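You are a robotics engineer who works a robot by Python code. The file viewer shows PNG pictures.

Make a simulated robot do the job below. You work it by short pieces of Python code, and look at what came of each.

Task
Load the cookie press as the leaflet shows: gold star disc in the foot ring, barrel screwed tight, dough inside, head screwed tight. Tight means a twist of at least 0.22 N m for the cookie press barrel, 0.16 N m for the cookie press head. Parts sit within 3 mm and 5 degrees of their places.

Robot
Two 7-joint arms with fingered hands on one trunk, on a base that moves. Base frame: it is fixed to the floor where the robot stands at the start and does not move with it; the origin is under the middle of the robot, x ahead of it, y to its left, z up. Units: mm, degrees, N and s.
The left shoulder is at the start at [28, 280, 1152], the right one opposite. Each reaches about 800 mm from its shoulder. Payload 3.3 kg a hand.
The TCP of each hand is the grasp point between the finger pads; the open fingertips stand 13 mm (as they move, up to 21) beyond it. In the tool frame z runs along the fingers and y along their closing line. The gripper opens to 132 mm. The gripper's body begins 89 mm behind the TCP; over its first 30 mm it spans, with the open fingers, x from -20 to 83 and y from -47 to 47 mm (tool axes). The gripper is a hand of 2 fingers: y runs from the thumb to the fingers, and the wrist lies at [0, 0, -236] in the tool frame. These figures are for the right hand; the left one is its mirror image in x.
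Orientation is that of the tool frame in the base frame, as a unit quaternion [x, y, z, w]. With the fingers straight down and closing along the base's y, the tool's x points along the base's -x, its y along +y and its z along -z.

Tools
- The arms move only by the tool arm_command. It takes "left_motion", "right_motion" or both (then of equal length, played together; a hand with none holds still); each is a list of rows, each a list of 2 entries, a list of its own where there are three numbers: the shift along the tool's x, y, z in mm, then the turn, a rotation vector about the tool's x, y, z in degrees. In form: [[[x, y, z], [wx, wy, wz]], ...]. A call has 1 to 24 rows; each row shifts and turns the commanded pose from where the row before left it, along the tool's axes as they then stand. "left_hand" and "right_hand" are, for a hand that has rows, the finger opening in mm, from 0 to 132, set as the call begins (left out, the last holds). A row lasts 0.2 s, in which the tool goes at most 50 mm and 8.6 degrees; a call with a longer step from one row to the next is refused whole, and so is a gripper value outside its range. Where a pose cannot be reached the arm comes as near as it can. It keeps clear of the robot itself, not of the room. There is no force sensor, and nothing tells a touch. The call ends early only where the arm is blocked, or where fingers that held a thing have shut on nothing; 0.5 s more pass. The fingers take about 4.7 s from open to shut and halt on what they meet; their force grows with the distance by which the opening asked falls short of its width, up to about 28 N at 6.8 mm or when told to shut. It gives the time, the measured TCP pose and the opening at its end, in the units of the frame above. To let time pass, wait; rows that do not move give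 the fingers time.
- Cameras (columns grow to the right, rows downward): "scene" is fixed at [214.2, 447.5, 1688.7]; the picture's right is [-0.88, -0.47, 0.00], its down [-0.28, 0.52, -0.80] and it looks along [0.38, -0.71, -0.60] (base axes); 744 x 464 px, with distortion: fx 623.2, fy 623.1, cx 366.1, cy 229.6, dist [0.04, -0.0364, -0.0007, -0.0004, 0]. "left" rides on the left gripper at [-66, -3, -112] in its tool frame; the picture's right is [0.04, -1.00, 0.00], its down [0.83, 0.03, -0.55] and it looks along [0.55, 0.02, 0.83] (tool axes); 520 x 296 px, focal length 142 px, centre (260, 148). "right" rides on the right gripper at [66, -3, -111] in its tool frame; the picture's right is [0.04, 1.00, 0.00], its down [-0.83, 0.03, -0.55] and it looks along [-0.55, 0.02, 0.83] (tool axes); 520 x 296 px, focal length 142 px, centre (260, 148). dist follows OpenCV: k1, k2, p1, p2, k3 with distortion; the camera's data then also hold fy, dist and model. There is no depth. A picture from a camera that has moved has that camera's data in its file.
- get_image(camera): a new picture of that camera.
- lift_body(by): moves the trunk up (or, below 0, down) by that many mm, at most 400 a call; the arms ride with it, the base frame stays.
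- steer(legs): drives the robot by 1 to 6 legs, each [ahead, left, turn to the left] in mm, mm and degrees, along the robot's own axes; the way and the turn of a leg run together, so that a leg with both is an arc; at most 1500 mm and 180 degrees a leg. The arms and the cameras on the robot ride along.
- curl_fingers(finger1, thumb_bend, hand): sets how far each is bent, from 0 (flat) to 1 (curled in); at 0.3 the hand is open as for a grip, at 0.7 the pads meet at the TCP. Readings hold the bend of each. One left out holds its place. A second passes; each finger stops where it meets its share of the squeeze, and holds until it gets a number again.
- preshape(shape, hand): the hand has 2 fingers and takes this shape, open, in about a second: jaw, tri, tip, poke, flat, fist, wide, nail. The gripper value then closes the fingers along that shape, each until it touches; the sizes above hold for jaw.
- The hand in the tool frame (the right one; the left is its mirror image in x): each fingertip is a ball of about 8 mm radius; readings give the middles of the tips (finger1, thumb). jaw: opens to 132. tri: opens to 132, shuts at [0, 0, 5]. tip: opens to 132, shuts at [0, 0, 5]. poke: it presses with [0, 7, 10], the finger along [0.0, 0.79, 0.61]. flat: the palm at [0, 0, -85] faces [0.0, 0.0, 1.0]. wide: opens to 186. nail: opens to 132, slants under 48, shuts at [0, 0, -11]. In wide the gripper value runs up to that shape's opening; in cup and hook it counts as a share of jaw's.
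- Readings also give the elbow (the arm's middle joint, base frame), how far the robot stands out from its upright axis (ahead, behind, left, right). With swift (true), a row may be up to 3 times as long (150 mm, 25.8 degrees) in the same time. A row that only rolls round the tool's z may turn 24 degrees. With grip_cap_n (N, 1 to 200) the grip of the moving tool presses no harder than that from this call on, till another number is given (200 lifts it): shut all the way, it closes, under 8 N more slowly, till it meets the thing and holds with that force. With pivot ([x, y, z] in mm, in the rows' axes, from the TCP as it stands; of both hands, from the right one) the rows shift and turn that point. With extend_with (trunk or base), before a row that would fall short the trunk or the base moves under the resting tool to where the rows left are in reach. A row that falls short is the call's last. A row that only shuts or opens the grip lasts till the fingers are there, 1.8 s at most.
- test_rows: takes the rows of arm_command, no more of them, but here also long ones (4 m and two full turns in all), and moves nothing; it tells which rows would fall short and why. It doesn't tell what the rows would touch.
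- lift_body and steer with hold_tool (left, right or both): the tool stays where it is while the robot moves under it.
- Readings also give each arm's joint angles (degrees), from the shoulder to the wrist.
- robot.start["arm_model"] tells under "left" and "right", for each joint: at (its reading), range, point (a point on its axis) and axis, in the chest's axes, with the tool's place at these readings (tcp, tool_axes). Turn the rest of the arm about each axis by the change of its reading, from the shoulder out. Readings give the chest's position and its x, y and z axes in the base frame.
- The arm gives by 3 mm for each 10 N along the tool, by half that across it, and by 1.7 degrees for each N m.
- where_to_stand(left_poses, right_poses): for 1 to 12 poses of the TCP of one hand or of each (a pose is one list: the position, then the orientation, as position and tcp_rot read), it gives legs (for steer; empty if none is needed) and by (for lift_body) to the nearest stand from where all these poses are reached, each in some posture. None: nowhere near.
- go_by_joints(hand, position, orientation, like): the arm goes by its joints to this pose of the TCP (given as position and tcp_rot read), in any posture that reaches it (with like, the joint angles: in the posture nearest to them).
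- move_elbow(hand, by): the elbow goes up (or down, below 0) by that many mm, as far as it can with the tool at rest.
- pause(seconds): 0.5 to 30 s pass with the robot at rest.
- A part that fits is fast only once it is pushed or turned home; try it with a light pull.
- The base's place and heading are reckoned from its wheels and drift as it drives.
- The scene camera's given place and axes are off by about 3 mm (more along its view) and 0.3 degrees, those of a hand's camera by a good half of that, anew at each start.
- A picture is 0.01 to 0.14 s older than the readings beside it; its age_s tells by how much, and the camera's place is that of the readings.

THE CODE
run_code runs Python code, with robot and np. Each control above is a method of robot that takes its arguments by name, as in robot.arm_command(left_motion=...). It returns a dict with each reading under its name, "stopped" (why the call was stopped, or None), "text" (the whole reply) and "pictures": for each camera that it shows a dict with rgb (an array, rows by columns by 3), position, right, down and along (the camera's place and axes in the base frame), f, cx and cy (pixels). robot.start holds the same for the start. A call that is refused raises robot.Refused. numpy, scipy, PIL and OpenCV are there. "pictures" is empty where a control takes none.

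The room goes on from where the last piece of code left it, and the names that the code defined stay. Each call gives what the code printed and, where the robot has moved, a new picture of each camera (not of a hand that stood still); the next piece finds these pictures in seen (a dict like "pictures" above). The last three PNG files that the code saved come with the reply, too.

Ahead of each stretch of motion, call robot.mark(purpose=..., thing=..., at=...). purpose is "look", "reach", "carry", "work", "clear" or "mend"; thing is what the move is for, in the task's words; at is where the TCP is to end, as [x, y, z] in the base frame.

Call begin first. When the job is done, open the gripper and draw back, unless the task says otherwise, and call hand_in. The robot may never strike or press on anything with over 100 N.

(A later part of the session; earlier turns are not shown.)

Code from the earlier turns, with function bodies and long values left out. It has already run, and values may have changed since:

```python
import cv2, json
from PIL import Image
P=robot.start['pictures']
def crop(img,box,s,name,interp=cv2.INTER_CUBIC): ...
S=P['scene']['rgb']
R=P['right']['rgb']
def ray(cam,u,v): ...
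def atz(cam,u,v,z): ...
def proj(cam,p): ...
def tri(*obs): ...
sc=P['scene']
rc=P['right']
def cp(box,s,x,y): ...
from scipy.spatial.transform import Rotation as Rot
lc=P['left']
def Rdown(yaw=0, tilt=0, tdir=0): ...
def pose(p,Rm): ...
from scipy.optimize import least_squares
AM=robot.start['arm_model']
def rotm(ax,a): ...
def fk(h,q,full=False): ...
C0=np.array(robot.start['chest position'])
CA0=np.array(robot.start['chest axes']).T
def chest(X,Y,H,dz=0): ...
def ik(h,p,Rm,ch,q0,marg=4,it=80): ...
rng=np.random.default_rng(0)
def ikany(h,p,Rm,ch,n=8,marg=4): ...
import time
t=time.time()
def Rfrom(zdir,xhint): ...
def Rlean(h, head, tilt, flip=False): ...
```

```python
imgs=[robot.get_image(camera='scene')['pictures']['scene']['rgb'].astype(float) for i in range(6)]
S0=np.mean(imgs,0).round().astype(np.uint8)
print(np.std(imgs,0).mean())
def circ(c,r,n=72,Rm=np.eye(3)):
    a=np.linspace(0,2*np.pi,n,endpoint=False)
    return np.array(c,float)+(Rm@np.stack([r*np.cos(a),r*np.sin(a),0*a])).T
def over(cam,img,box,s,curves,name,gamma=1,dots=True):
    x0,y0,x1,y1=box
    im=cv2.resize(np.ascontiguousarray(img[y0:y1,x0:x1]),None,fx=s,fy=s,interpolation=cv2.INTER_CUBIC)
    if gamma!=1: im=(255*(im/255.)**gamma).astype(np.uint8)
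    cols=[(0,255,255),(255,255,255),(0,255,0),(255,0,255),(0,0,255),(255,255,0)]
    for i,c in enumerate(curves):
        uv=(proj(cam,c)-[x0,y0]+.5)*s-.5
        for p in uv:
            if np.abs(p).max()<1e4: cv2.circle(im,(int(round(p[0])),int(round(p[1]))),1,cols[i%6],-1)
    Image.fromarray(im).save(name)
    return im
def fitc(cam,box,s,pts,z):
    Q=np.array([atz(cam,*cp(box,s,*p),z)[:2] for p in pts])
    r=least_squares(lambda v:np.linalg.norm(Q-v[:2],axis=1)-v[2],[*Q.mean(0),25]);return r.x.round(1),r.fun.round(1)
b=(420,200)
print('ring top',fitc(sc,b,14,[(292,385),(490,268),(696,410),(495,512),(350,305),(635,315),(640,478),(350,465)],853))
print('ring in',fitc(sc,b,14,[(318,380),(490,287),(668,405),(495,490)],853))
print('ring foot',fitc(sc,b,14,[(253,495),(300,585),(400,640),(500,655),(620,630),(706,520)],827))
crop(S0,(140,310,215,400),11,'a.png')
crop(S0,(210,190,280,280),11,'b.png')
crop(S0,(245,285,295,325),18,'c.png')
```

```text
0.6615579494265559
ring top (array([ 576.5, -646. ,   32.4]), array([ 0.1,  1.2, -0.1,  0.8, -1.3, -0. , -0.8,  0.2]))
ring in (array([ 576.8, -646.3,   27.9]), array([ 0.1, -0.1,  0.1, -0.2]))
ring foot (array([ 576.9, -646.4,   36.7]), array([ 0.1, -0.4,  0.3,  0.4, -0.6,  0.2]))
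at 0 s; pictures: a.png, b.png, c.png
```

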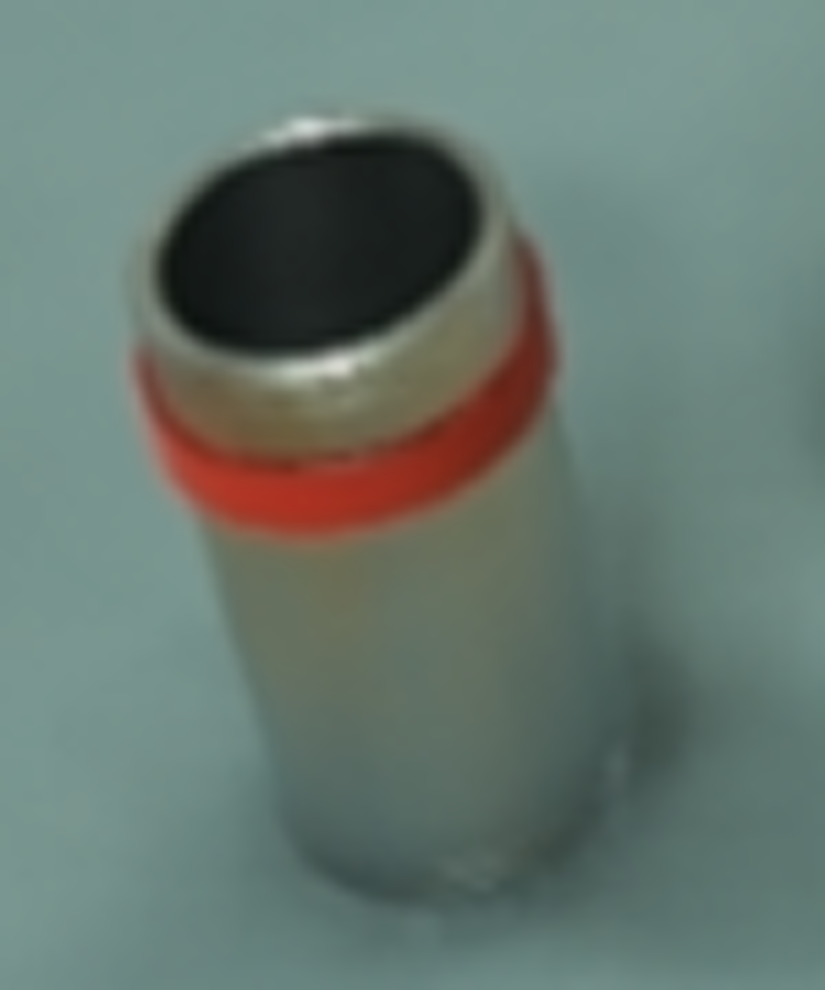

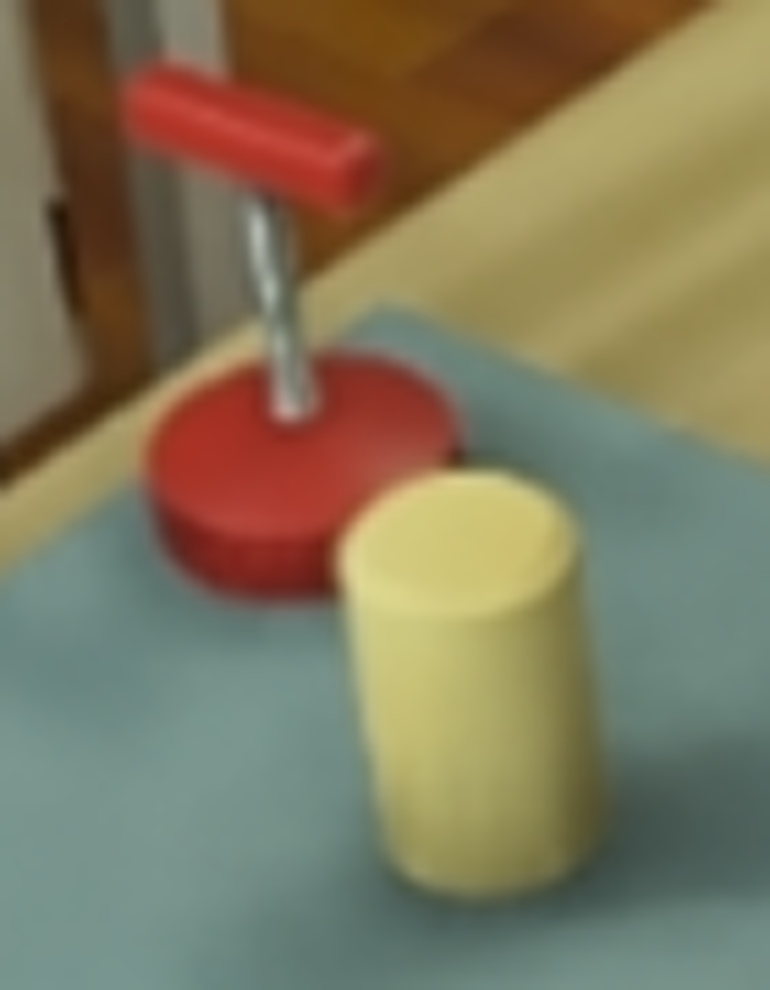

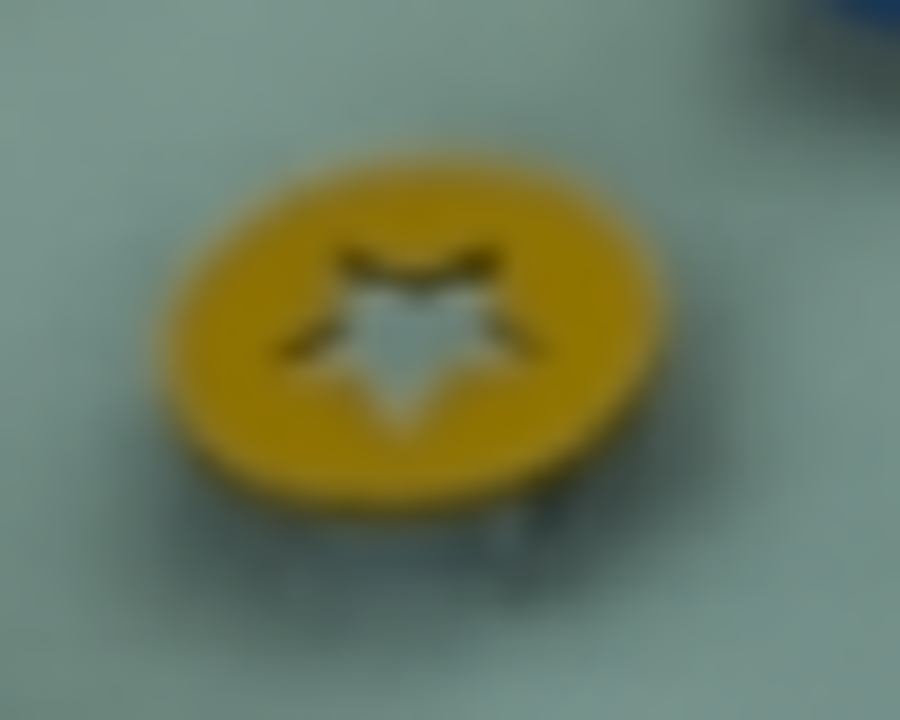

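```python
b=(140,310)
print('barrel foot',fitc(sc,b,11,[(283,825),(330,880),(420,905),(520,890),(600,830),(632,750)],829))
for z in (930,940,950):
  print(z,'barrel in',fitc(sc,b,11,[(155,275),(200,185),(350,130),(450,155),(486,215),(420,315),(280,357),(190,335)],z)[0],'out',fitc(sc,b,11,[(128,290),(190,160),(340,108),(470,135),(516,215),(440,335),(290,385)],z)[0])
for z in (910,920): print(z,'band low',fitc(sc,b,11,[(148,450),(210,515),(310,538),(450,492),(545,400),(558,350)],z)[0])
b=(210,190)
print('dough foot',fitc(sc,b,11,[(380,845),(415,885),(480,898),(550,882),(595,845),(606,810)],829))
for z in (895,905): print(z,'dough top',fitc(sc,b,11,[(338,560),(385,495),(470,468),(550,485),(578,535),(530,595),(450,615),(370,600)],z)[0])
print('head foot',fitc(sc,b,11,[(157,530),(200,585),(270,603),(340,597)],829))
for z in (847,852): print(z,'head top',fitc(sc,b,11,[(145,465),(200,385),(320,350),(420,372),(461,430),(330,535),(220,532)],z)[0])
for z in (915,920,925): print(z,[atz(sc,*cp(b,11,*a),z).round(1) for a in [(146,97),(358,172)]])
print('disc',fitc(sc,(245,285),18,[(160,355),(250,210),(440,155),(600,200),(665,310),(570,450),(390,505),(230,460)],845))
def clear(X,Y,H):
    rel=np.radians(H+6.1);ext=165*(abs(np.cos(rel))+abs(np.sin(rel)))+95
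    return (530+0.107*Y-X)*0.994-ext
for H in (-60,-68,-76):
  for Y in (-280,-340,-400):
    X=clear(0,Y,H)-30
    for dz in (0,-80):
        ch=chest(X,Y,H,dz);sh=ch[0]+ch[1]@[16,280,0]
        hd=np.degrees(np.arctan2(-407-sh[1],1005-sh[0]))
        e1=[round(ikany('left',(1005,-407,925),Rlean('left',hd,t),ch,3)[1]) for t in (0,10,20)]
        e2=[round(ikany('right',(563,-646,848),Rlean('right',a,72),ch,3)[1]) for a in (-20,-5,10)]
        e3=round(ikany('left',(835,-30,940),Rlean('left',0,0),ch,4)[1])
        print(H,Y,round(X),dz,e1,e2,e3)
```

```text
barrel foot (array([838.6, -33.1,  26.8]), array([ 0.6, -0.6, -0.6,  0.8,  0.3, -0.5]))
930 barrel in [853.8 -44.5  24. ] out [853.6 -44.3  29. ]
940 barrel in [845.4 -38.   23.7] out [845.1 -37.9  28.6]
950 barrel in [836.9 -31.6  23.3] out [836.7 -31.4  28.2]
910 band low [845.7 -37.3  30.3]
920 band low [837.6 -31.1  29.9]
dough foot (array([ 915.6, -346.6,   21.9]), array([-0. , -0. ,  0.1,  0. , -0.2,  0.1]))
895 dough top [ 917.9 -351.    22.8]
905 dough top [ 909.  -340.9   22.5]
head foot (array([1009.9, -411.1,   31. ]), array([ 0. , -0.1,  0.1, -0. ]))
847 head top [1008.6 -410.9   32.3]
852 head top [1003.9 -405.8   32.1]
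915 [array([1045.4, -420.7,  915. ]), array([ 991.3, -419.5,  915. ])]
920 [array([1040. , -415.1,  920. ]), array([ 986.2, -413.9,  920. ])]
925 [array([1034.7, -409.5,  925. ]), array([ 981.2, -408.3,  925. ])]
disc (array([ 809.9, -249.5,   27.3]), array([-0.1,  0.2,  0.2, -0.3, -0.1,  0. ,  0.4, -0.5]))
-60 -280 142 0 [125, 62, 33] [110, 0, 291] 0
-60 -280 142 -80 [82, 53, 20] [0, 83, 0] 0
-60 -340 135 0 [115, 73, 27] [324, 0, 307] 0
-60 -340 135 -80 [121, 63, 1] [0, 0, 0] 0
-60 -400 129 0 [66, 30, 0] [9, 7, 0] 6
-60 -400 129 -80 [84, 44, 0] [0, 0, 0] 6
-68 -280 149 0 [51, 44, 0] [0, 326, 12] 0
-68 -280 149 -80 [56, 29, 29] [134, 0, 0] 82
-68 -340 142 0 [39, 10, 0] [275, 0, 266] 0
-68 -340 142 -80 [46, 23, 0] [0, 0, 308] 10
-68 -400 136 0 [34, 1, 0] [359, 4, 34] 0
-68 -400 136 -80 [60, 5, 0] [340, 15, 315] 0
code5:37: RuntimeWarning: divide by zero encountered in scalar divide
  dq*=min(1,20/np.abs(dq).max())
-76 -280 160 0 [25, 1, 0] [46, 42, 53] 0
-76 -280 160 -80 [36, 46, 0] [20, 19, 21] 0
-76 -340 154 0 [75, 0, 0] [55, 156, 38] 14
-76 -340 154 -80 [106, 0, 1] [341, 27, 20] 133
-76 -400 148 0 [15, 0, 0] [80, 38, 377] 0
-76 -400 148 -80 [38, 0, 0] [355, 353, 24] 62
at 0 s; pictures: none, as the robot has not moved
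```

```python
def from_stand(X,Y,H,p,Rm):
    Rz=rotm([0,0,1],-np.radians(H));return pose(Rz@(np.array(p,float)-[X,Y,0])+[0.5,4.4,0],Rz@Rm)
for st in [(138,-350,-64),(135,-360,-60)]:
  print(st)
  for n,h,p,Rm in [('head','left',(1000,-407,849),Rlean('left',-15,48)),('dough','left',(913,-345,900),Rlean('left',-20,0)),('doughup','left',(913,-345,990),Rlean('left',-20,0)),('barrel','left',(838,-33,940),Rlean('left',20,0)),('gold','left',(808,-248,857),Rlean('left',0,0)),
     ('ring','left',(576,-646,870),Rlean('left',-60,0)),('ringhi','left',(576,-646,1080),Rlean('left',-60,0)),('headput','left',(576,-640,1000),Rlean('left',-80,48)),
     ('hold-5','right',(564,-645,848),Rlean('right',-5,72)),('hold10','right',(564,-648,848),Rlean('right',10,72)),('hold25','right',(564,-651,848),Rlean('right',25,72))]:
    r=robot.where_to_stand(**{h+'_poses':[from_stand(*st,p,Rm)]});print('  ',n,r['text'].replace('\n',' '))
```

```text
(138, -350, -64)
   head legs: [] by: -100.0
   dough legs: [[75.0, 75.0, 0.0]] by: 0.0
   doughup legs: [[75.0, 75.0, 0.0]] by: 0.0
   barrel legs: [[0.0, 75.0, 0.0]] by: 0.0
   gold legs: [] by: 0.0
   ring legs: [] by: 0.0
   ringhi legs: [] by: 100.0
   headput legs: [] by: 0.0
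   hold-5 legs: [] by: -200.0
   hold10 legs: [[75.0, 75.0, 0.0]] by: 0.0
   hold25 legs: [[75.0, 75.0, 0.0]] by: -100.0
(135, -360, -60)
   head legs: [[0.0, 75.0, 0.0]] by: 0.0
   dough legs: [[75.0, 75.0, 0.0]] by: 0.0
   doughup legs: [[75.0, 75.0, 0.0]] by: 0.0
   barrel legs: [[0.0, 75.0, 0.0]] by: 0.0
   gold legs: [] by: 0.0
   ring legs: [] by: 0.0
   ringhi legs: [] by: 100.0
   headput legs: [] by: 0.0
   hold-5 legs: [] by: -200.0
   hold10 legs: [[75.0, 75.0, 0.0]] by: 0.0
   hold25 legs: [[0.0, 0.0, 15.0]] by: -100.0
at 0 s; pictures: scene
```

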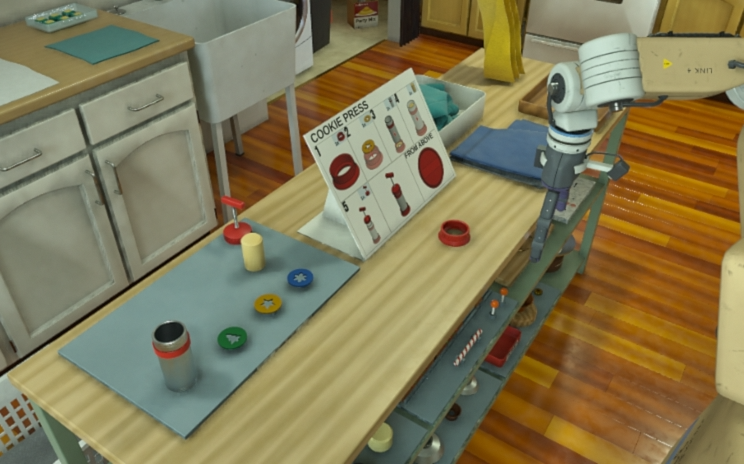

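```python
def cur(h,r): return np.array(r[h+'_position'],float),Rot.from_quat(r[h+'_tcp_rot']).as_matrix()
def torows(p0,R0,wps):
    rows=[];p0=np.array(p0,float)
    for p,Rm in wps:
        p=np.array(p,float)
        rows.append([[float(x) for x in R0.T@(p-p0)],[float(x) for x in Rot.from_matrix(R0.T@Rm).as_rotvec(degrees=True)]]);p0,R0=p,Rm
    return rows
def dry(st,h,wps,dz=0):
    X,Y,H=st;Rz=rotm([0,0,1],-np.radians(H-0.3))
    w=[(Rz@(np.array(p,float)-[X,Y,dz])+[0.5,4.4,0],Rz@Rm) for p,Rm in wps]
    try: return robot.test_rows(**{h+'_motion':torows(*cur(h,robot.start),w)})
    except robot.Refused as e: return {'text':'refused '+str(e)}
st=(138,-350,-64)
r=dry(st,'left',[((808,-248,950),Rdown(-64)),((808,-248,857),Rdown(-64))]);print({k:v for k,v in r.items() if k!='pictures'})
for y in (-64,-20,30):
  print(y,dry(st,'left',[((700,-248,1050),Rdown(y)),((838,-33,1000),Rdown(y)),((838,-33,940),Rdown(y))])['text'])
  print(y,dry(st,'left',[((700,-248,1050),Rdown(y)),((913,-345,990),Rdown(y)),((913,-345,900),Rdown(y))])['text'])
ch=chest(*st)
for n,h,p,Rm in [('dough','left',(913,-345,900),Rdown(-20)),('barrel','left',(838,-33,940),Rdown(-20)),('ring','left',(576,-646,950),Rdown(-64)),('hold','right',(564,-645,848),Rlean('right',-5,72))]:
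    for i in range(8):
        rg=np.array(AM[h]['range']);q,e=ik(h,p,Rm,ch,AM[h]['at'] if i==0 else rng.uniform(rg[:,0],rg[:,1]))
        if e<1: print(n,i,q.round(),(ch[0]+ch[1]@fk(h,q,True)[2][3]).round())
```

```text
{'stopped': None, 'text': 'left hand would fall short: row 1, 2 (row 1: joint 3, 5 at its end (1 is at the shoulder); short by 235.0 mm and 0.0 degrees; another posture of the arm reaches the last pose; with extend_with the robot looks for a place from which the rows are in reach)\nleft fingertips at the last pose, as now bent (base frame): [[198.0, 726.0, 854.0], [198.0, 577.0, 854.0]]', 'left hand would fall short': 'row 1, 2 (row 1: joint 3, 5 at its end (1 is at the shoulder); short by 235.0 mm and 0.0 degrees; another posture of the arm reaches the last pose; with extend_with the robot looks for a place from which the rows are in reach)', 'left fingertips at the last pose, as now bent (base frame)': [[198.0, 726.0, 854.0], [198.0, 577.0, 854.0]]}
-64 left hand would fall short: row 1, 2, 3 (row 1: joint 1, 5 at its end (1 is at the shoulder); short by 193.0 mm and 0.0 degrees; another posture of the arm reaches the last pose; with extend_with the robot looks for a place from which the rows are in reach)
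left fingertips at the last pose, as now bent (base frame): [[17.0, 846.0, 937.0], [17.0, 697.0, 937.0]]
-64 left hand would fall short: row 1, 2, 3 (row 1: joint 1, 5 at its end (1 is at the shoulder); short by 193.0 mm and 0.0 degrees; another posture of the arm reaches the last pose; with extend_with the robot looks for a place from which the rows are in reach)
left fingertips at the last pose, as now bent (base frame): [[330.0, 778.0, 897.0], [331.0, 629.0, 897.0]]
-20 left hand would fall short: row 1, 2, 3 (row 1: joint 1, 5 at its end (1 is at the shoulder); short by 193.0 mm and 25.0 degrees; another posture of the arm reaches the last pose; with extend_with the robot looks for a place from which the rows are in reach)
left fingertips at the last pose, as now bent (base frame): [[-35.0, 825.0, 937.0], [69.0, 719.0, 937.0]]
-20 left hand would fall short: row 1, 2, 3 (row 1: joint 1, 5 at its end (1 is at the shoulder); short by 193.0 mm and 25.0 degrees; another posture of the arm reaches the last pose; with extend_with the robot looks for a place from which the rows are in reach)
left fingertips at the last pose, as now bent (base frame): [[279.0, 757.0, 897.0], [383.0, 651.0, 897.0]]
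30 left hand would fall short: row 1, 2, 3 (row 1: joint 1, 3, 5 at its end (1 is at the shoulder); short by 191.0 mm and 52.0 degrees; another posture of the arm reaches the last pose; with extend_with the robot looks for a place from which the rows are in reach)
left fingertips at the last pose, as now bent (base frame): [[-57.0, 767.0, 936.0], [92.0, 778.0, 937.0]]
30 left hand would fall short: row 1, 2, 3 (row 1: joint 1, 3, 5 at its end (1 is at the shoulder); short by 191.0 mm and 52.0 degrees; another posture of the arm reaches the last pose; with extend_with the robot looks for a place from which the rows are in reach)
left fingertips at the last pose, as now bent (base frame): [[257.0, 699.0, 897.0], [406.0, 710.0, 897.0]]
dough 1 [  69.   55.   40.   21.  -70. -111.  140.] [ 691. -276. 1113.]
dough 2 [  76.   48.   -4.   17.   71. -107.   18.] [ 680. -337. 1123.]
dough 3 [112.  52. 134.  27.  67.  58. -43.] [ 690. -289. 1190.]
dough 5 [112.  52. 134.  28.  67.  58. -43.] [ 690. -289. 1190.]
dough 6 [123.  46. 134.  48.  43.  57. -67.] [ 678. -310. 1231.]
dough 7 [  69.   55.   40.   21.  -70. -111.  140.] [ 691. -276. 1113.]
barrel 2 [ -23.  113. -118.   47.   80.   38.  -79.] [ 663. -156. 1242.]
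barrel 4 [ 31. 114. -65.  47. -80.  38. 166.] [ 635. -100. 1242.]
barrel 6 [  19.  123.  -78.   64.  -46.   51. -168.] [ 621. -109. 1283.]
ring 0 [ 120.   23. -118.   80.  -78.   28. -127.] [ 595. -438. 1271.]
hold 2 [ 50. -14. -81.  59.   0. -17. 138.] [  74. -642.  969.]
hold 3 [ 35. -19. -55.  59.  -9. -19. 108.] [  73. -591.  937.]
hold 4 [ 35. -19. -55.  59.  -9. -19. 108.] [  73. -591.  937.]
at 0 s; pictures: scene
```

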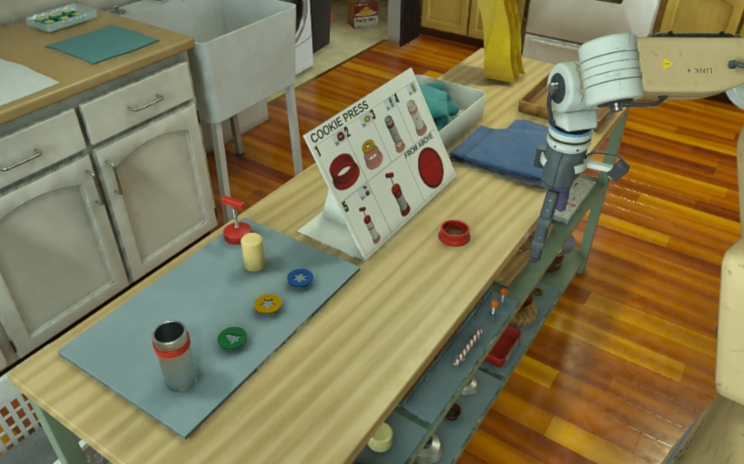

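```python
Z={}
for h in AM:
    p,Rt,pts,axs=fk(h,np.zeros(7),True);Z[h]=(p,Rt,pts,axs/np.linalg.norm(axs,axis=1)[:,None])
print(Z['left'][0].round(1),Z['left'][1].round(2));print(Z['left'][2].round(1));print(Z['left'][3].round(2));print(Z['right'][3].round(2))
def wrap(a): return (a+180)%360-180
def ang(ax,a,b):
    a=a-ax*(a@ax);b=b-ax*(b@ax);return np.arctan2(ax@np.cross(a,b),a@b)
def sols(h,p,Rm,ch,step=4):
    c,A=ch;p=A.T@(np.array(p,float)-c);Rm=A.T@Rm
    p0,R0,pts,ax=Z[h];Sh=pts[1];W=p-Rm[:,2]*np.linalg.norm(p0-pts[5]);d=W-Sh;D=np.linalg.norm(d);n=d/D;z=Rm[:,2]
    rg=np.array(AM[h]['range']);out=[]
    for q5 in np.arange(-84,84.1,step):
        R5=rotm(ax[4],np.radians(q5));w=pts[4]+R5@(pts[5]-pts[4])-pts[3];s=Sh-pts[3]
        wa=w@ax[3];sa=s@ax[3];wp=np.linalg.norm(w-wa*ax[3]);sp=np.linalg.norm(s-sa*ax[3])
        cs=(wp*wp+sp*sp+(wa-sa)**2-D*D)/(2*wp*sp)
        if abs(cs)>1:continue
        for sg in (1,-1):
            q4=wrap(np.degrees(ang(ax[3],w,s)+sg*np.arccos(cs)))
            if not 14<q4<144:continue
            R4=rotm(ax[3],np.radians(q4));v=(pts[3]+R4@w-Sh)/D;a6=R4@R5@ax[5]
            k=np.cross(v,n);Ra=rotm(k,np.arctan2(np.linalg.norm(k),v@n));a=Ra@a6
            c0=(a@n)*(z@n);c1=a@z-c0;c2=np.cross(n,a)@z;m=np.hypot(c1,c2)
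            if abs(c0)>m:continue
            for s2 in (1,-1):
                Rs=rotm(n,np.arctan2(c2,c1)+s2*np.arccos(-c0/m))@Ra
                Rw=Rs@R4@R5;q6=ang(ax[5],R0[:,2],Rw.T@z);R6=Rw@rotm(ax[5],q6);q7=ang(ax[6],R0[:,0],R6.T@Rm[:,0])
                u=Rs@ax[2];b=np.arcsin(np.clip((u@ax[0])/(np.cross(ax[1],ax[2])@ax[0]),-1,1))
                for q2 in (b,np.pi-b):
                    R2=rotm(ax[1],q2);q1=ang(ax[0],R2@ax[2],u);R12=rotm(ax[0],q1)@R2
                    q3=ang(ax[2],ax[1],R12.T@Rs@ax[1])
                    q=wrap(np.array([*np.degrees([q1,q2,q3]),q4,q5,*np.degrees([q6,q7])]))
                    mg=np.minimum(q-rg[:,0],rg[:,1]-q)[:6].min()
                    if mg>0: out.append((mg,q))
    return out
def br(q): return ('B' if q[1]>90 else 'A')+('u' if q[5]>0 else 'd')+(('+' if q[2]>0 else '-') if q[5]>0 and q[1]<=90 else '')
def summ(h,p,Rm,ch):
    o={}
    for mg,q in sols(h,p,Rm,ch):
        if mg>o.get(br(q),(0,))[0]:o[br(q)]=(mg,q)
    return o
def show(n,h,p,Rm,ch): print('  ',n,' | '.join(f"{k} {v[0]:.0f} {v[1].round().astype(int).tolist()}" for k,v in sorted(summ(h,p,Rm,ch).items())))
for st in [(142,-310,-60,-60)]:
    ch=chest(*st);sh=ch[0]+ch[1]@[16,280,0];print(st,sh)
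    for n,p in dict(gold=(808,-248,857),barrel=(838,-33,945),dough=(913,-345,900),head=(1005,-407,850),ring=(576,-646,870),ring2=(576,-646,960),ring3=(576,-646,1060)).items():
        hd=np.degrees(np.arctan2(p[1]-sh[1],p[0]-sh[0]))
        for t in (0,30,50): show(f'{n} {t}','left',p,Rlean('left',hd,t),ch)
    for a in (-20,-5,10): show(f'hold {a}','right',(564,-645,848),Rlean('right',a,72),ch)
```

```text
[  18.9  280.3 -795.6] [[-0.  1.  0.]
 [ 1.  0. -0.]
 [-0.  0. -1.]]
[[  16.3  214.4    0.8]
 [  16.3  280.5    0.8]
 [  16.6  280.5  -86.5]
 [  45.5  280.5 -290.3]
 [  17.8  280.4 -488.5]
 [  18.1  280.3 -559.3]
 [  18.3  280.3 -614.2]]
[[ 0. -1.  0.]
 [ 1.  0.  0.]
 [-0.  0.  1.]
 [ 0. -1.  0.]
 [ 1. -0.  0.]
 [-0. -1.  0.]
 [-0.  0.  1.]]
[[ 0. -1.  0.]
 [-1.  0. -0.]
 [ 0. -0. -1.]
 [-0. -1.  0.]
 [-1.  0. -0.]
 [ 0. -1.  0.]
 [ 0. -0. -1.]]
(142, -310, -60, -60) [ 397.77369528 -194.41303546 1091.8856    ]
   gold 0 Au+ 34 [131, 22, 113, 94, 48, 33, -68] | Bu 24 [-12, 121, -12, 92, -60, 29, -117]
   gold 30 Ad 17 [114, 6, 98, 127, 64, -18, -80] | Bd 17 [24, 113, -34, 127, -64, -18, -100]
   gold 50 Ad 4 [151, 34, 137, 140, 0, -55, -90] | Bd 4 [-24, 142, -40, 140, -8, -55, -89]
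   barrel 0 Au+ 16 [154, 48, 80, 62, 68, 52, -45] | Bu 20 [6, 127, -52, 64, -64, 53, -132]
   barrel 30 Ad 16 [126, 30, 72, 109, 68, -1, -69] | Au+ 32 [138, 27, 79, 111, 52, 3, -74] | Bd 13 [49, 134, -57, 109, -68, -1, -111] | Bu 11 [46, 136, -57, 110, -64, 0, -110]
   barrel 50 Ad 15 [117, 28, 78, 129, 68, -32, -80] | Bd 12 [65, 134, -66, 129, -72, -33, -101]
   dough 0 Ad 4 [85, 47, 22, 18, -52, -111, 135] | Bu 8 [-58, 139, -32, 37, 36, 73, -61]
   dough 30 Ad 28 [118, 8, 104, 91, 56, -1, -60] | Au+ 33 [126, 11, 114, 93, 44, 4, -66] | Bd 28 [-21, 118, 9, 91, -56, -1, -120] | Bu 26 [-21, 121, 4, 91, -52, 1, -118]
   dough 50 Ad 28 [122, 5, 117, 112, 36, -30, -70] | Bd 33 [-6, 109, -7, 111, -48, -33, -117]
   head 0 
   head 30 Ad 40 [59, 44, 15, 43, -44, -75, 133] | Au+ 32 [103, 29, 114, 38, 52, 13, -36] | Au- 25 [105, 52, -122, 34, -56, 9, -150] | Bu 6 [-60, 139, -7, 53, -12, 28, -101]
   head 50 Ad 50 [31, 40, 23, 76, -32, -65, 134] | Bd 15 [-51, 129, 1, 78, -16, -14, -110]
   ring 0 Au+ 4 [119, -19, 143, 59, 64, 44, -46] | Au- 14 [117, 4, -133, 57, -68, 42, -136]
   ring 30 Ad 27 [120, 29, -120, 107, -56, -9, -112]
   ring 50 Ad 22 [103, 39, -106, 122, -60, -45, -113] | Bd 1 [-64, 146, 56, 123, -48, -43, -109]
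   ring2 0 Au- 3 [123, -6, -144, 40, -80, 62, -153]
   ring2 30 Ad 12 [124, 31, -105, 103, -72, 0, -116] | Au- 24 [133, 28, -119, 104, -60, 5, -112]
   ring2 50 Ad 20 [124, 37, -110, 124, -64, -29, -104] | Bd 5 [-60, 142, 75, 124, -68, -29, -105]
   ring3 0 
   ring3 30 Au- 23 [147, 22, -124, 94, -60, 23, -116]
   ring3 50 Ad 24 [145, 34, -117, 118, -60, -9, -105] | Bd 4 [-50, 143, 84, 117, -76, -13, -108]
   hold -20 Ad 14 [66, -9, -96, 74, 8, -45, 163]
   hold -5 Ad 20 [63, -3, -86, 73, -4, -24, 155]
   hold 10 Ad 21 [66, -2, -80, 62, -16, -1, 151] | Au- 21 [71, -2, -92, 62, -8, 1, 161]
at 0 s; pictures: none, as the robot has not moved
```

```python
def best(h,p,Rm,ch,f=lambda q:q[1]<90):
    s=[(min(m,q[3]-20),q) for m,q in sols(h,p,Rm,ch,6) if f(q)]
    return max([x[0] for x in s],default=-1)
t0=time.time()
for H in (-48,-56,-64):
 for Y in (-340,-400,-460):
  for dz in (0,50):
    X=clear(0,Y,H)-28;ch=chest(X,Y,H,dz);sh=ch[0]+ch[1]@[16,280,0]
    hd=lambda p:np.degrees(np.arctan2(p[1]-sh[1],p[0]-sh[0]))
    m=[best('left',p,Rlean('left',hd(p),t),ch) for p,t in [((838,-33,945),30),((913,-345,900),30),((998,-406,850),45),((576,-646,960),0),((576,-646,1045),0)]]
    m.append(max(best('right',(564,-645,848),Rlean('right',a,72),ch) for a in (-15,0)))
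    print(H,Y,round(X),dz,np.round(m))
print(time.time()-t0)
```

```text
-48 -340 135 0 [39. 27. 32. -1. -1. 31.]
-48 -340 135 50 [40. 30. 22.  1. -1. 28.]
-48 -400 128 0 [38. 32. 38. 16.  7. 25.]
-48 -400 128 50 [42. 31. 30. 18. 13. 22.]
-48 -460 122 0 [36. 34. 42. 18. 13. 17.]
-48 -460 122 50 [42. 34. 33. 18. 18. 14.]
-56 -340 135 0 [36. 33. 47. 12. -1. 21.]
-56 -340 135 50 [37. 33. 40. 16. 11. 17.]
-56 -400 129 0 [36. 36. 50. 18. 12. 16.]
-56 -400 129 50 [41. 35. 44. 18. 15. 13.]
-56 -460 122 0 [34. 36. 51. 18. 12. 10.]
-56 -460 122 50 [38. 36. 46. 18. 15.  6.]
-64 -340 140 0 [32. 36. 50. 15.  9. 11.]
-64 -340 140 50 [36. 35. 52. 18. 12.  6.]
-64 -400 134 0 [30. 37. 48. 15. 12.  8.]
-64 -400 134 50 [36. 36. 54. 18. 13.  4.]
-64 -460 127 0 [28. 41. 48. 12. 11.  3.]
-64 -460 127 50 [33. 36. 55. 16. 12. -1.]
1.9737672805786133
at 0 s; pictures: none, as the robot has not moved
```

```python
st=(125,-410,-50)
L=lambda hd,t:Rlean('left',hd,t)
ringw=((576,-646,1000),L(-61,30))
print(dry(st,'left',[((600,-420,1000),L(-35,30)),((808,-248,940),L(0,30)),((808,-248,857),L(0,30)),((808,-248,940),L(0,30)),((620,-420,950),L(-35,30)),((576,-646,870),L(-61,30)),((620,-420,1000),L(-35,30)),((838,-33,1000),L(24,30)),((838,-33,940),L(24,30)),((620,-420,1000),L(-35,30)),ringw,((576,-646,960),L(-61,0))])['text'])
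print(dry(st,'left',[((600,-420,1000),L(-35,30)),((913,-345,950),L(-10,30)),((913,-345,900),L(-10,30)),((620,-420,1050),L(-35,30)),((576,-646,1050),L(-61,30)),((620,-420,1000),L(-35,30)),((998,-406,850),L(-14,45)),((620,-420,1000),L(-35,45)),((576,-646,1000),L(-61,45)),((576,-646,1050),L(-61,0))])['text'])
for a in (-15,0,10):
  print(dry(st,'right',[((250,-780,1050),Rlean('right',-50,40)@rotm([0,0,1],np.radians(-90))),((450,-660,900),Rlean('right',a,72)),((564,-645,848),Rlean('right',a,72))])['text'])
ch=chest(*st)
for a in (-15,0,10): show(f'hold {a}','right',(564,-645,848),Rlean('right',a,72),ch)
```

```text
left hand would fall short: row 1, 2, 3, 4, 5, 6, 7, 8, 9, 10, 11 (row 1: joint 3, 4 at its end (1 is at the shoulder); short by 31.0 mm and 11.0 degrees; another posture of the arm reaches the last pose; with extend_with the robot looks for a place from which the rows are in reach)
left fingertips at the last pose, as now bent (base frame): [[482.0, 273.0, 957.0], [454.0, 126.0, 957.0]]
left hand would fall short: row 1, 2, 4, 6, 7, 8, 9 (row 1: joint 3, 4 at its end (1 is at the shoulder); short by 31.0 mm and 11.0 degrees; another posture of the arm reaches the last pose; with extend_with the robot looks for a place from which the rows are in reach)
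left fingertips at the last pose, as now bent (base frame): [[482.0, 273.0, 1047.0], [454.0, 126.0, 1047.0]]
right hand would fall short: row 1, 2, 3 (row 1: joint 2, 7 at its end (1 is at the shoulder); short by 64.0 mm and 24.0 degrees; the last pose is in reach with the trunk moved by -50.0 mm; with extend_with the robot looks for a place from which the rows are in reach)
right fingertips at the last pose, as now bent (base frame): [[506.0, 135.0, 846.0], [420.0, 256.0, 846.0]]
right hand would fall short: row 1, 2, 3 (row 1: joint 2, 7 at its end (1 is at the shoulder); short by 64.0 mm and 24.0 degrees; another posture of the arm reaches the last pose; with extend_with the robot looks for a place from which the rows are in reach)
right fingertips at the last pose, as now bent (base frame): [[519.0, 149.0, 846.0], [405.0, 243.0, 846.0]]
right hand would fall short: row 1, 2, 3 (row 1: joint 2, 7 at its end (1 is at the shoulder); short by 64.0 mm and 24.0 degrees; another posture of the arm reaches the last pose; with extend_with the robot looks for a place from which the rows are in reach)
right fingertips at the last pose, as now bent (base frame): [[526.0, 160.0, 846.0], [397.0, 233.0, 846.0]]
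   hold -15 Ad 12 [57, -11, -106, 73, 28, -50, 154]
   hold 0 Ad 21 [54, -2, -93, 77, 12, -31, 147]
   hold 10 Ad 24 [54, 1, -86, 74, 0, -18, 146]
at 0 s; pictures: scene
```

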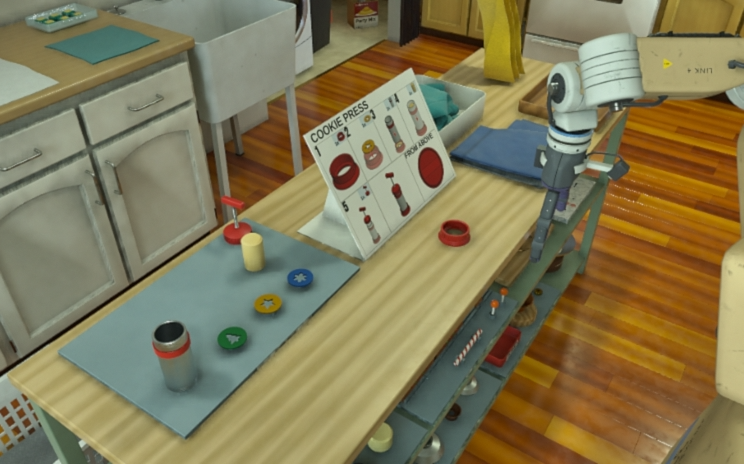

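```python
ch=chest(*st);sh=ch[0]+ch[1]@[16,280,0];print(sh)
def pol(hd,r,z,t): return ((sh[0]+r*np.cos(np.radians(hd)),sh[1]+r*np.sin(np.radians(hd)),z),L(hd,t))
for dz in (0,-40,40):
  print(dz)
  print(dry(st,'left',[pol(-30,420,980,20),((808,-248,940),L(0,30)),((808,-248,857),L(0,30)),((808,-248,940),L(0,30)),pol(-30,420,980,30),((576,-646,870),L(-61,30)),pol(-30,420,1000,30),pol(0,450,1000,30),((838,-33,1000),L(24,30)),((838,-33,940),L(24,30)),pol(0,450,1050,30),pol(-30,420,1080,30),ringw,((576,-646,960),L(-61,0))],dz)['text'])
  print(dry(st,'left',[pol(-30,420,980,20),((913,-345,950),L(-10,30)),((913,-345,900),L(-10,30)),pol(-10,450,1000,30),pol(-30,420,1050,30),((576,-646,1050),L(-61,30)),pol(-30,420,1050,30),pol(-10,470,980,35),((998,-406,850),L(-14,45)),pol(-10,470,980,45),pol(-30,450,1000,45),((576,-646,1000),L(-61,45)),((576,-646,1050),L(-61,0))],dz)['text'])
```

```text
[ 356.81645237 -251.75442509 1151.8856    ]
0
left hand would fall short: row 2, 3, 4, 5, 8, 9, 10, 11, 12 (row 2: joint 3, 5 at its end (1 is at the shoulder); short by 110.0 mm and 15.0 degrees; another posture of the arm reaches the last pose; with extend_with the robot looks for a place from which the rows are in reach)
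left fingertips at the last pose, as now bent (base frame): [[482.0, 273.0, 957.0], [454.0, 126.0, 957.0]]
left hand would fall short: row 4, 5, 8, 10 (row 4: joint 3, 5 at its end (1 is at the shoulder); short by 27.0 mm and 0.0 degrees; another posture of the arm reaches the last pose; with extend_with the robot looks for a place from which the rows are in reach)
left fingertips at the last pose, as now bent (base frame): [[482.0, 273.0, 1047.0], [454.0, 126.0, 1047.0]]
-40
left hand would fall short: row 2, 3, 4, 5, 8, 9, 10, 11, 12 (row 2: joint 3, 5 at its end (1 is at the shoulder); short by 128.0 mm and 18.0 degrees; another posture of the arm reaches the last pose; with extend_with the robot looks for a place from which the rows are in reach)
left fingertips at the last pose, as now bent (base frame): [[482.0, 273.0, 997.0], [454.0, 126.0, 997.0]]
left hand would fall short: row 4, 5, 8, 10, 11 (row 4: joint 3, 5 at its end (1 is at the shoulder); short by 42.0 mm and 0.0 degrees; another posture of the arm reaches the last pose; with extend_with the robot looks for a place from which the rows are in reach)
left fingertips at the last pose, as now bent (base frame): [[482.0, 273.0, 1087.0], [454.0, 126.0, 1087.0]]
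40
left hand would fall short: row 2, 3, 6, 14 (row 2: joint 3, 5 at its end (1 is at the shoulder); short by 81.0 mm and 10.0 degrees; another posture of the arm reaches the last pose; with extend_with the robot looks for a place from which the rows are in reach)
left fingertips at the last pose, as now bent (base frame): [[482.0, 273.0, 917.0], [454.0, 126.0, 917.0]]
left hand would fall short: row 4 (row 4: joint 3, 5 at its end (1 is at the shoulder); short by 9.0 mm and 0.0 degrees; another posture of the arm reaches the last pose; with extend_with the robot looks for a place from which the rows are in reach)
left fingertips at the last pose, as now bent (base frame): [[482.0, 273.0, 1007.0], [454.0, 126.0, 1007.0]]
at 0 s; pictures: scene
```

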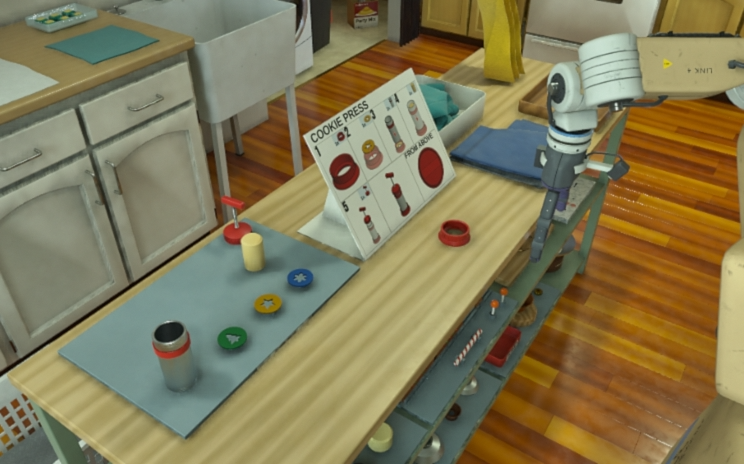

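```python
def brief(r,hs=('left','right')):
    print('t',r['time_s'],'stopped',r['stopped'],'base',r['robot x, y, heading'],'chest',r['chest position'])
    for h in hs: print(' ',h,r[h+'_position'],r[h+'_tcp_rot'],'open',r[h+'_opening'],r[h+'_fingertips'],r[h+'_joint angles'],'elb',r[h+'_elbow'])
robot.mark(purpose='reach',thing='gold star disc',at=[566,-499,984])
d=rotm([0,0,1],np.radians(50))@np.array([122-0.5,-405-4.4,0])
r=robot.steer(legs=[[0,0,-50.3],[float(d[0]),float(d[1]),0]]);brief(r);last=r
print(r['text'])
```

```text
t 5.9 stopped None base [111.8, -416.9, -51.3] chest [120.4, -426.1, 1152.5]
  left [552.5, -516.7, 983.7] [0.432, 0.902, 0.001, -0.002] open 131.8 [[0.3, 73.9, 5.5], [-0.2, -74.9, 4.5]] [129.8, 40.2, -108.8, 115.7, -83.7, 28.1, -107.6] elb [602.4, -311.8, 1292.8]
  right [28.0, -913.9, 1106.4] [0.432, 0.902, 0.0, -0.001] open 131.8 [[0.2, 74.1, 4.8], [0.1, -73.7, 5.8]] [-12.3, 146.4, 30.8, 102.5, -78.6, 53.1, 41.8] elb [-148.2, -774.3, 1389.7]
time_s: 5.9
left_position: [552.5, -516.7, 983.7]
left_tcp_rot: [0.432, 0.902, 0.001, -0.002]
left_opening: 131.8
left_shape: jaw
left_bend: [0.3, 0.3]
left_fingertips: [[0.3, 73.9, 5.5], [-0.2, -74.9, 4.5]]
left_joint angles: [129.8, 40.2, -108.8, 115.7, -83.7, 28.1, -107.6]
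left_elbow: [602.4, -311.8, 1292.8]
right_position: [28.0, -913.9, 1106.4]
right_tcp_rot: [0.432, 0.902, 0.0, -0.001]
right_opening: 131.8
right_shape: jaw
right_bend: [0.3, 0.3]
right_fingertips: [[0.2, 74.1, 4.8], [0.1, -73.7, 5.8]]
right_joint angles: [-12.3, 146.4, 30.8, 102.5, -78.6, 53.1, 41.8]
right_elbow: [-148.2, -774.3, 1389.7]
trunk travel left (down, up): [-434.0, 327.0]
robot x, y, heading: [111.8, -416.9, -51.3]
stands out: [444.0, 299.0, 515.0, 505.0]
chest position: [120.4, -426.1, 1152.5]
chest axes: [[0.6259, -0.7788, -0.0422], [0.7795, 0.6264, 0.0003], [0.0263, -0.0331, 0.9991]]
at 6 s; pictures: scene, right, left
```

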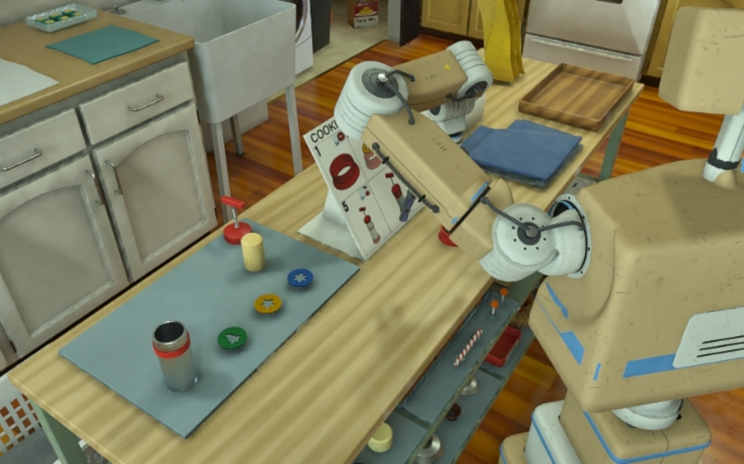

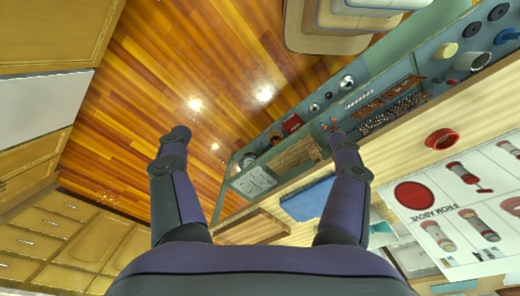

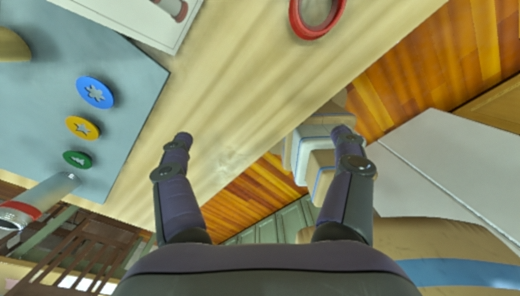

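```python
L1=seen['left'];R1=seen['right'];print({k:v for k,v in L1.items() if k!='rgb'})
over(L1,L1['rgb'],(0,0,200,260),4,[circ((809.9,-249.5,845),27.3),circ((838.6,-33.1,829),27),circ((915.6,-346.6,829),22)],'a.png')
over(L1,L1['rgb'],(270,0,370,60),9,[circ((576.8,-646.3,853),32.4),circ((576.8,-646.3,827),36.7)],'b.png')
over(R1,R1['rgb'],(380,110,520,260),7,[circ((576.8,-646.3,853),32.4),circ((576.8,-646.3,827),36.7)],'c.png')
print('mat corner',atz(L1,170,72.5,829),atz(sc,359.5,267.5,829))
def chs(r): return np.array(r['chest position']),np.array(r['chest axes']).T
def fkw(h,q,r=None):
    c,A=chs(r or last);p,Rt,pts,axs=fk(h,q,True);return c+A@p,A@Rt,c+pts@A.T
ch=chs(last);sh=ch[0]+ch[1]@[16,280,0];print(sh,fkw('left',last['left_joint angles'])[0])
for hd in (0,-25):
  print(hd)
  for m,q in sols('left',(803,-248,930),L(hd,30),ch,12):
    print(round(m),q.round(),fkw('left',q)[2][3].round())
```

```text
{'position': array([ 592.4, -570.1, 1095.9]), 'right': array([-8.035e-01, -5.954e-01, -6.000e-04]), 'down': array([-0.4953,  0.6679,  0.5555]), 'along': array([-0.3304,  0.4466, -0.8315]), 'f': 141.5, 'cx': 260.0, 'cy': 148.0, 'age_s': 0.029}
mat corner [ 697.72323156 -459.09744706  829.        ] [ 711.94287203 -445.16402136  829.        ]
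[ 348.6744 -263.1688 1151.9088] [ 550.41182295 -512.50027757  987.01414   ]
0
12 [  37.  106.  -36.  114.  -72.  -16. -113.] [ 560.  -71. 1218.]
24 [  21.  114.  -32.  116.  -60.  -13. -110.] [ 555.  -84. 1258.]
25 [  11.  122.  -32.  117.  -48.  -10. -107.] [ 551. -105. 1294.]
18 [   2.  129.  -34.  117.  -36.   -8. -104.] [ 548. -134. 1324.]
10 [  -6.  137.  -38.  118.  -24.   -7. -100.] [ 546. -169. 1347.]
3 [167.  36. 138. 118. -12.  -6. -97.] [ 546. -207. 1362.]
3 [-13. 144. -42. 118. -12.  -6. -97.] [ 546. -207. 1362.]
11 [159.  30. 133. 118.   0.  -5. -93.] [ 547. -248. 1367.]
19 [151.  24. 127. 118.  12.  -6. -89.] [ 550. -289. 1364.]
26 [143.  19. 121. 118.  24.  -7. -86.] [ 554. -329. 1351.]
27 [135.  15. 114. 117.  36.  -8. -82.] [ 559. -364. 1330.]
27 [126.  12. 107. 117.  48. -10. -79.] [ 564. -394. 1302.]
24 [117.  10.  99. 116.  60. -13. -76.] [ 570. -417. 1267.]
12 [108.   9.  91. 114.  72. -16. -73.] [ 577. -431. 1228.]
-25
12 [  87.  108.  -75.  109.  -72.   -9. -153.] [ 533.  -36. 1166.]
24 [  62.  111.  -61.  111.  -60.   -5. -150.] [ 528.  -38. 1206.]
31 [  43.  116.  -54.  112.  -48.   -2. -146.] [ 525.  -48. 1244.]
26 [  29.  121.  -51.  113.  -36.    0. -143.] [ 525.  -66. 1279.]
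20 [  17.  127.  -50.  113.  -24.    2. -139.] [ 527.  -91. 1309.]
15 [   7.  132.  -52.  114.  -12.    3. -135.] [ 531. -121. 1333.]
10 [  -3.  137.  -54.  114.    0.    3. -131.] [ 537. -155. 1349.]
2 [ 168.   38.  123.  114.   12.    3. -127.] [ 545. -192. 1358.]
5 [ -12.  142.  -57.  114.   12.    3. -127.] [ 545. -192. 1358.]
11 [ 159.   34.  119.  113.   24.    2. -123.] [ 555. -229. 1358.]
1 [ -21.  146.  -61.  113.   24.    2. -123.] [ 555. -229. 1358.]
20 [ 150.   30.  114.  113.   36.    0. -119.] [ 566. -266. 1350.]
29 [ 141.   27.  109.  112.   48.   -2. -115.] [ 577. -300. 1333.]
24 [ 131.   24.  103.  111.   60.   -5. -111.] [ 588. -329. 1308.]
12 [ 122.   23.   97.  109.   72.   -9. -108.] [ 598. -353. 1277.]
at 6 s; pictures: a.png, b.png, c.png
```

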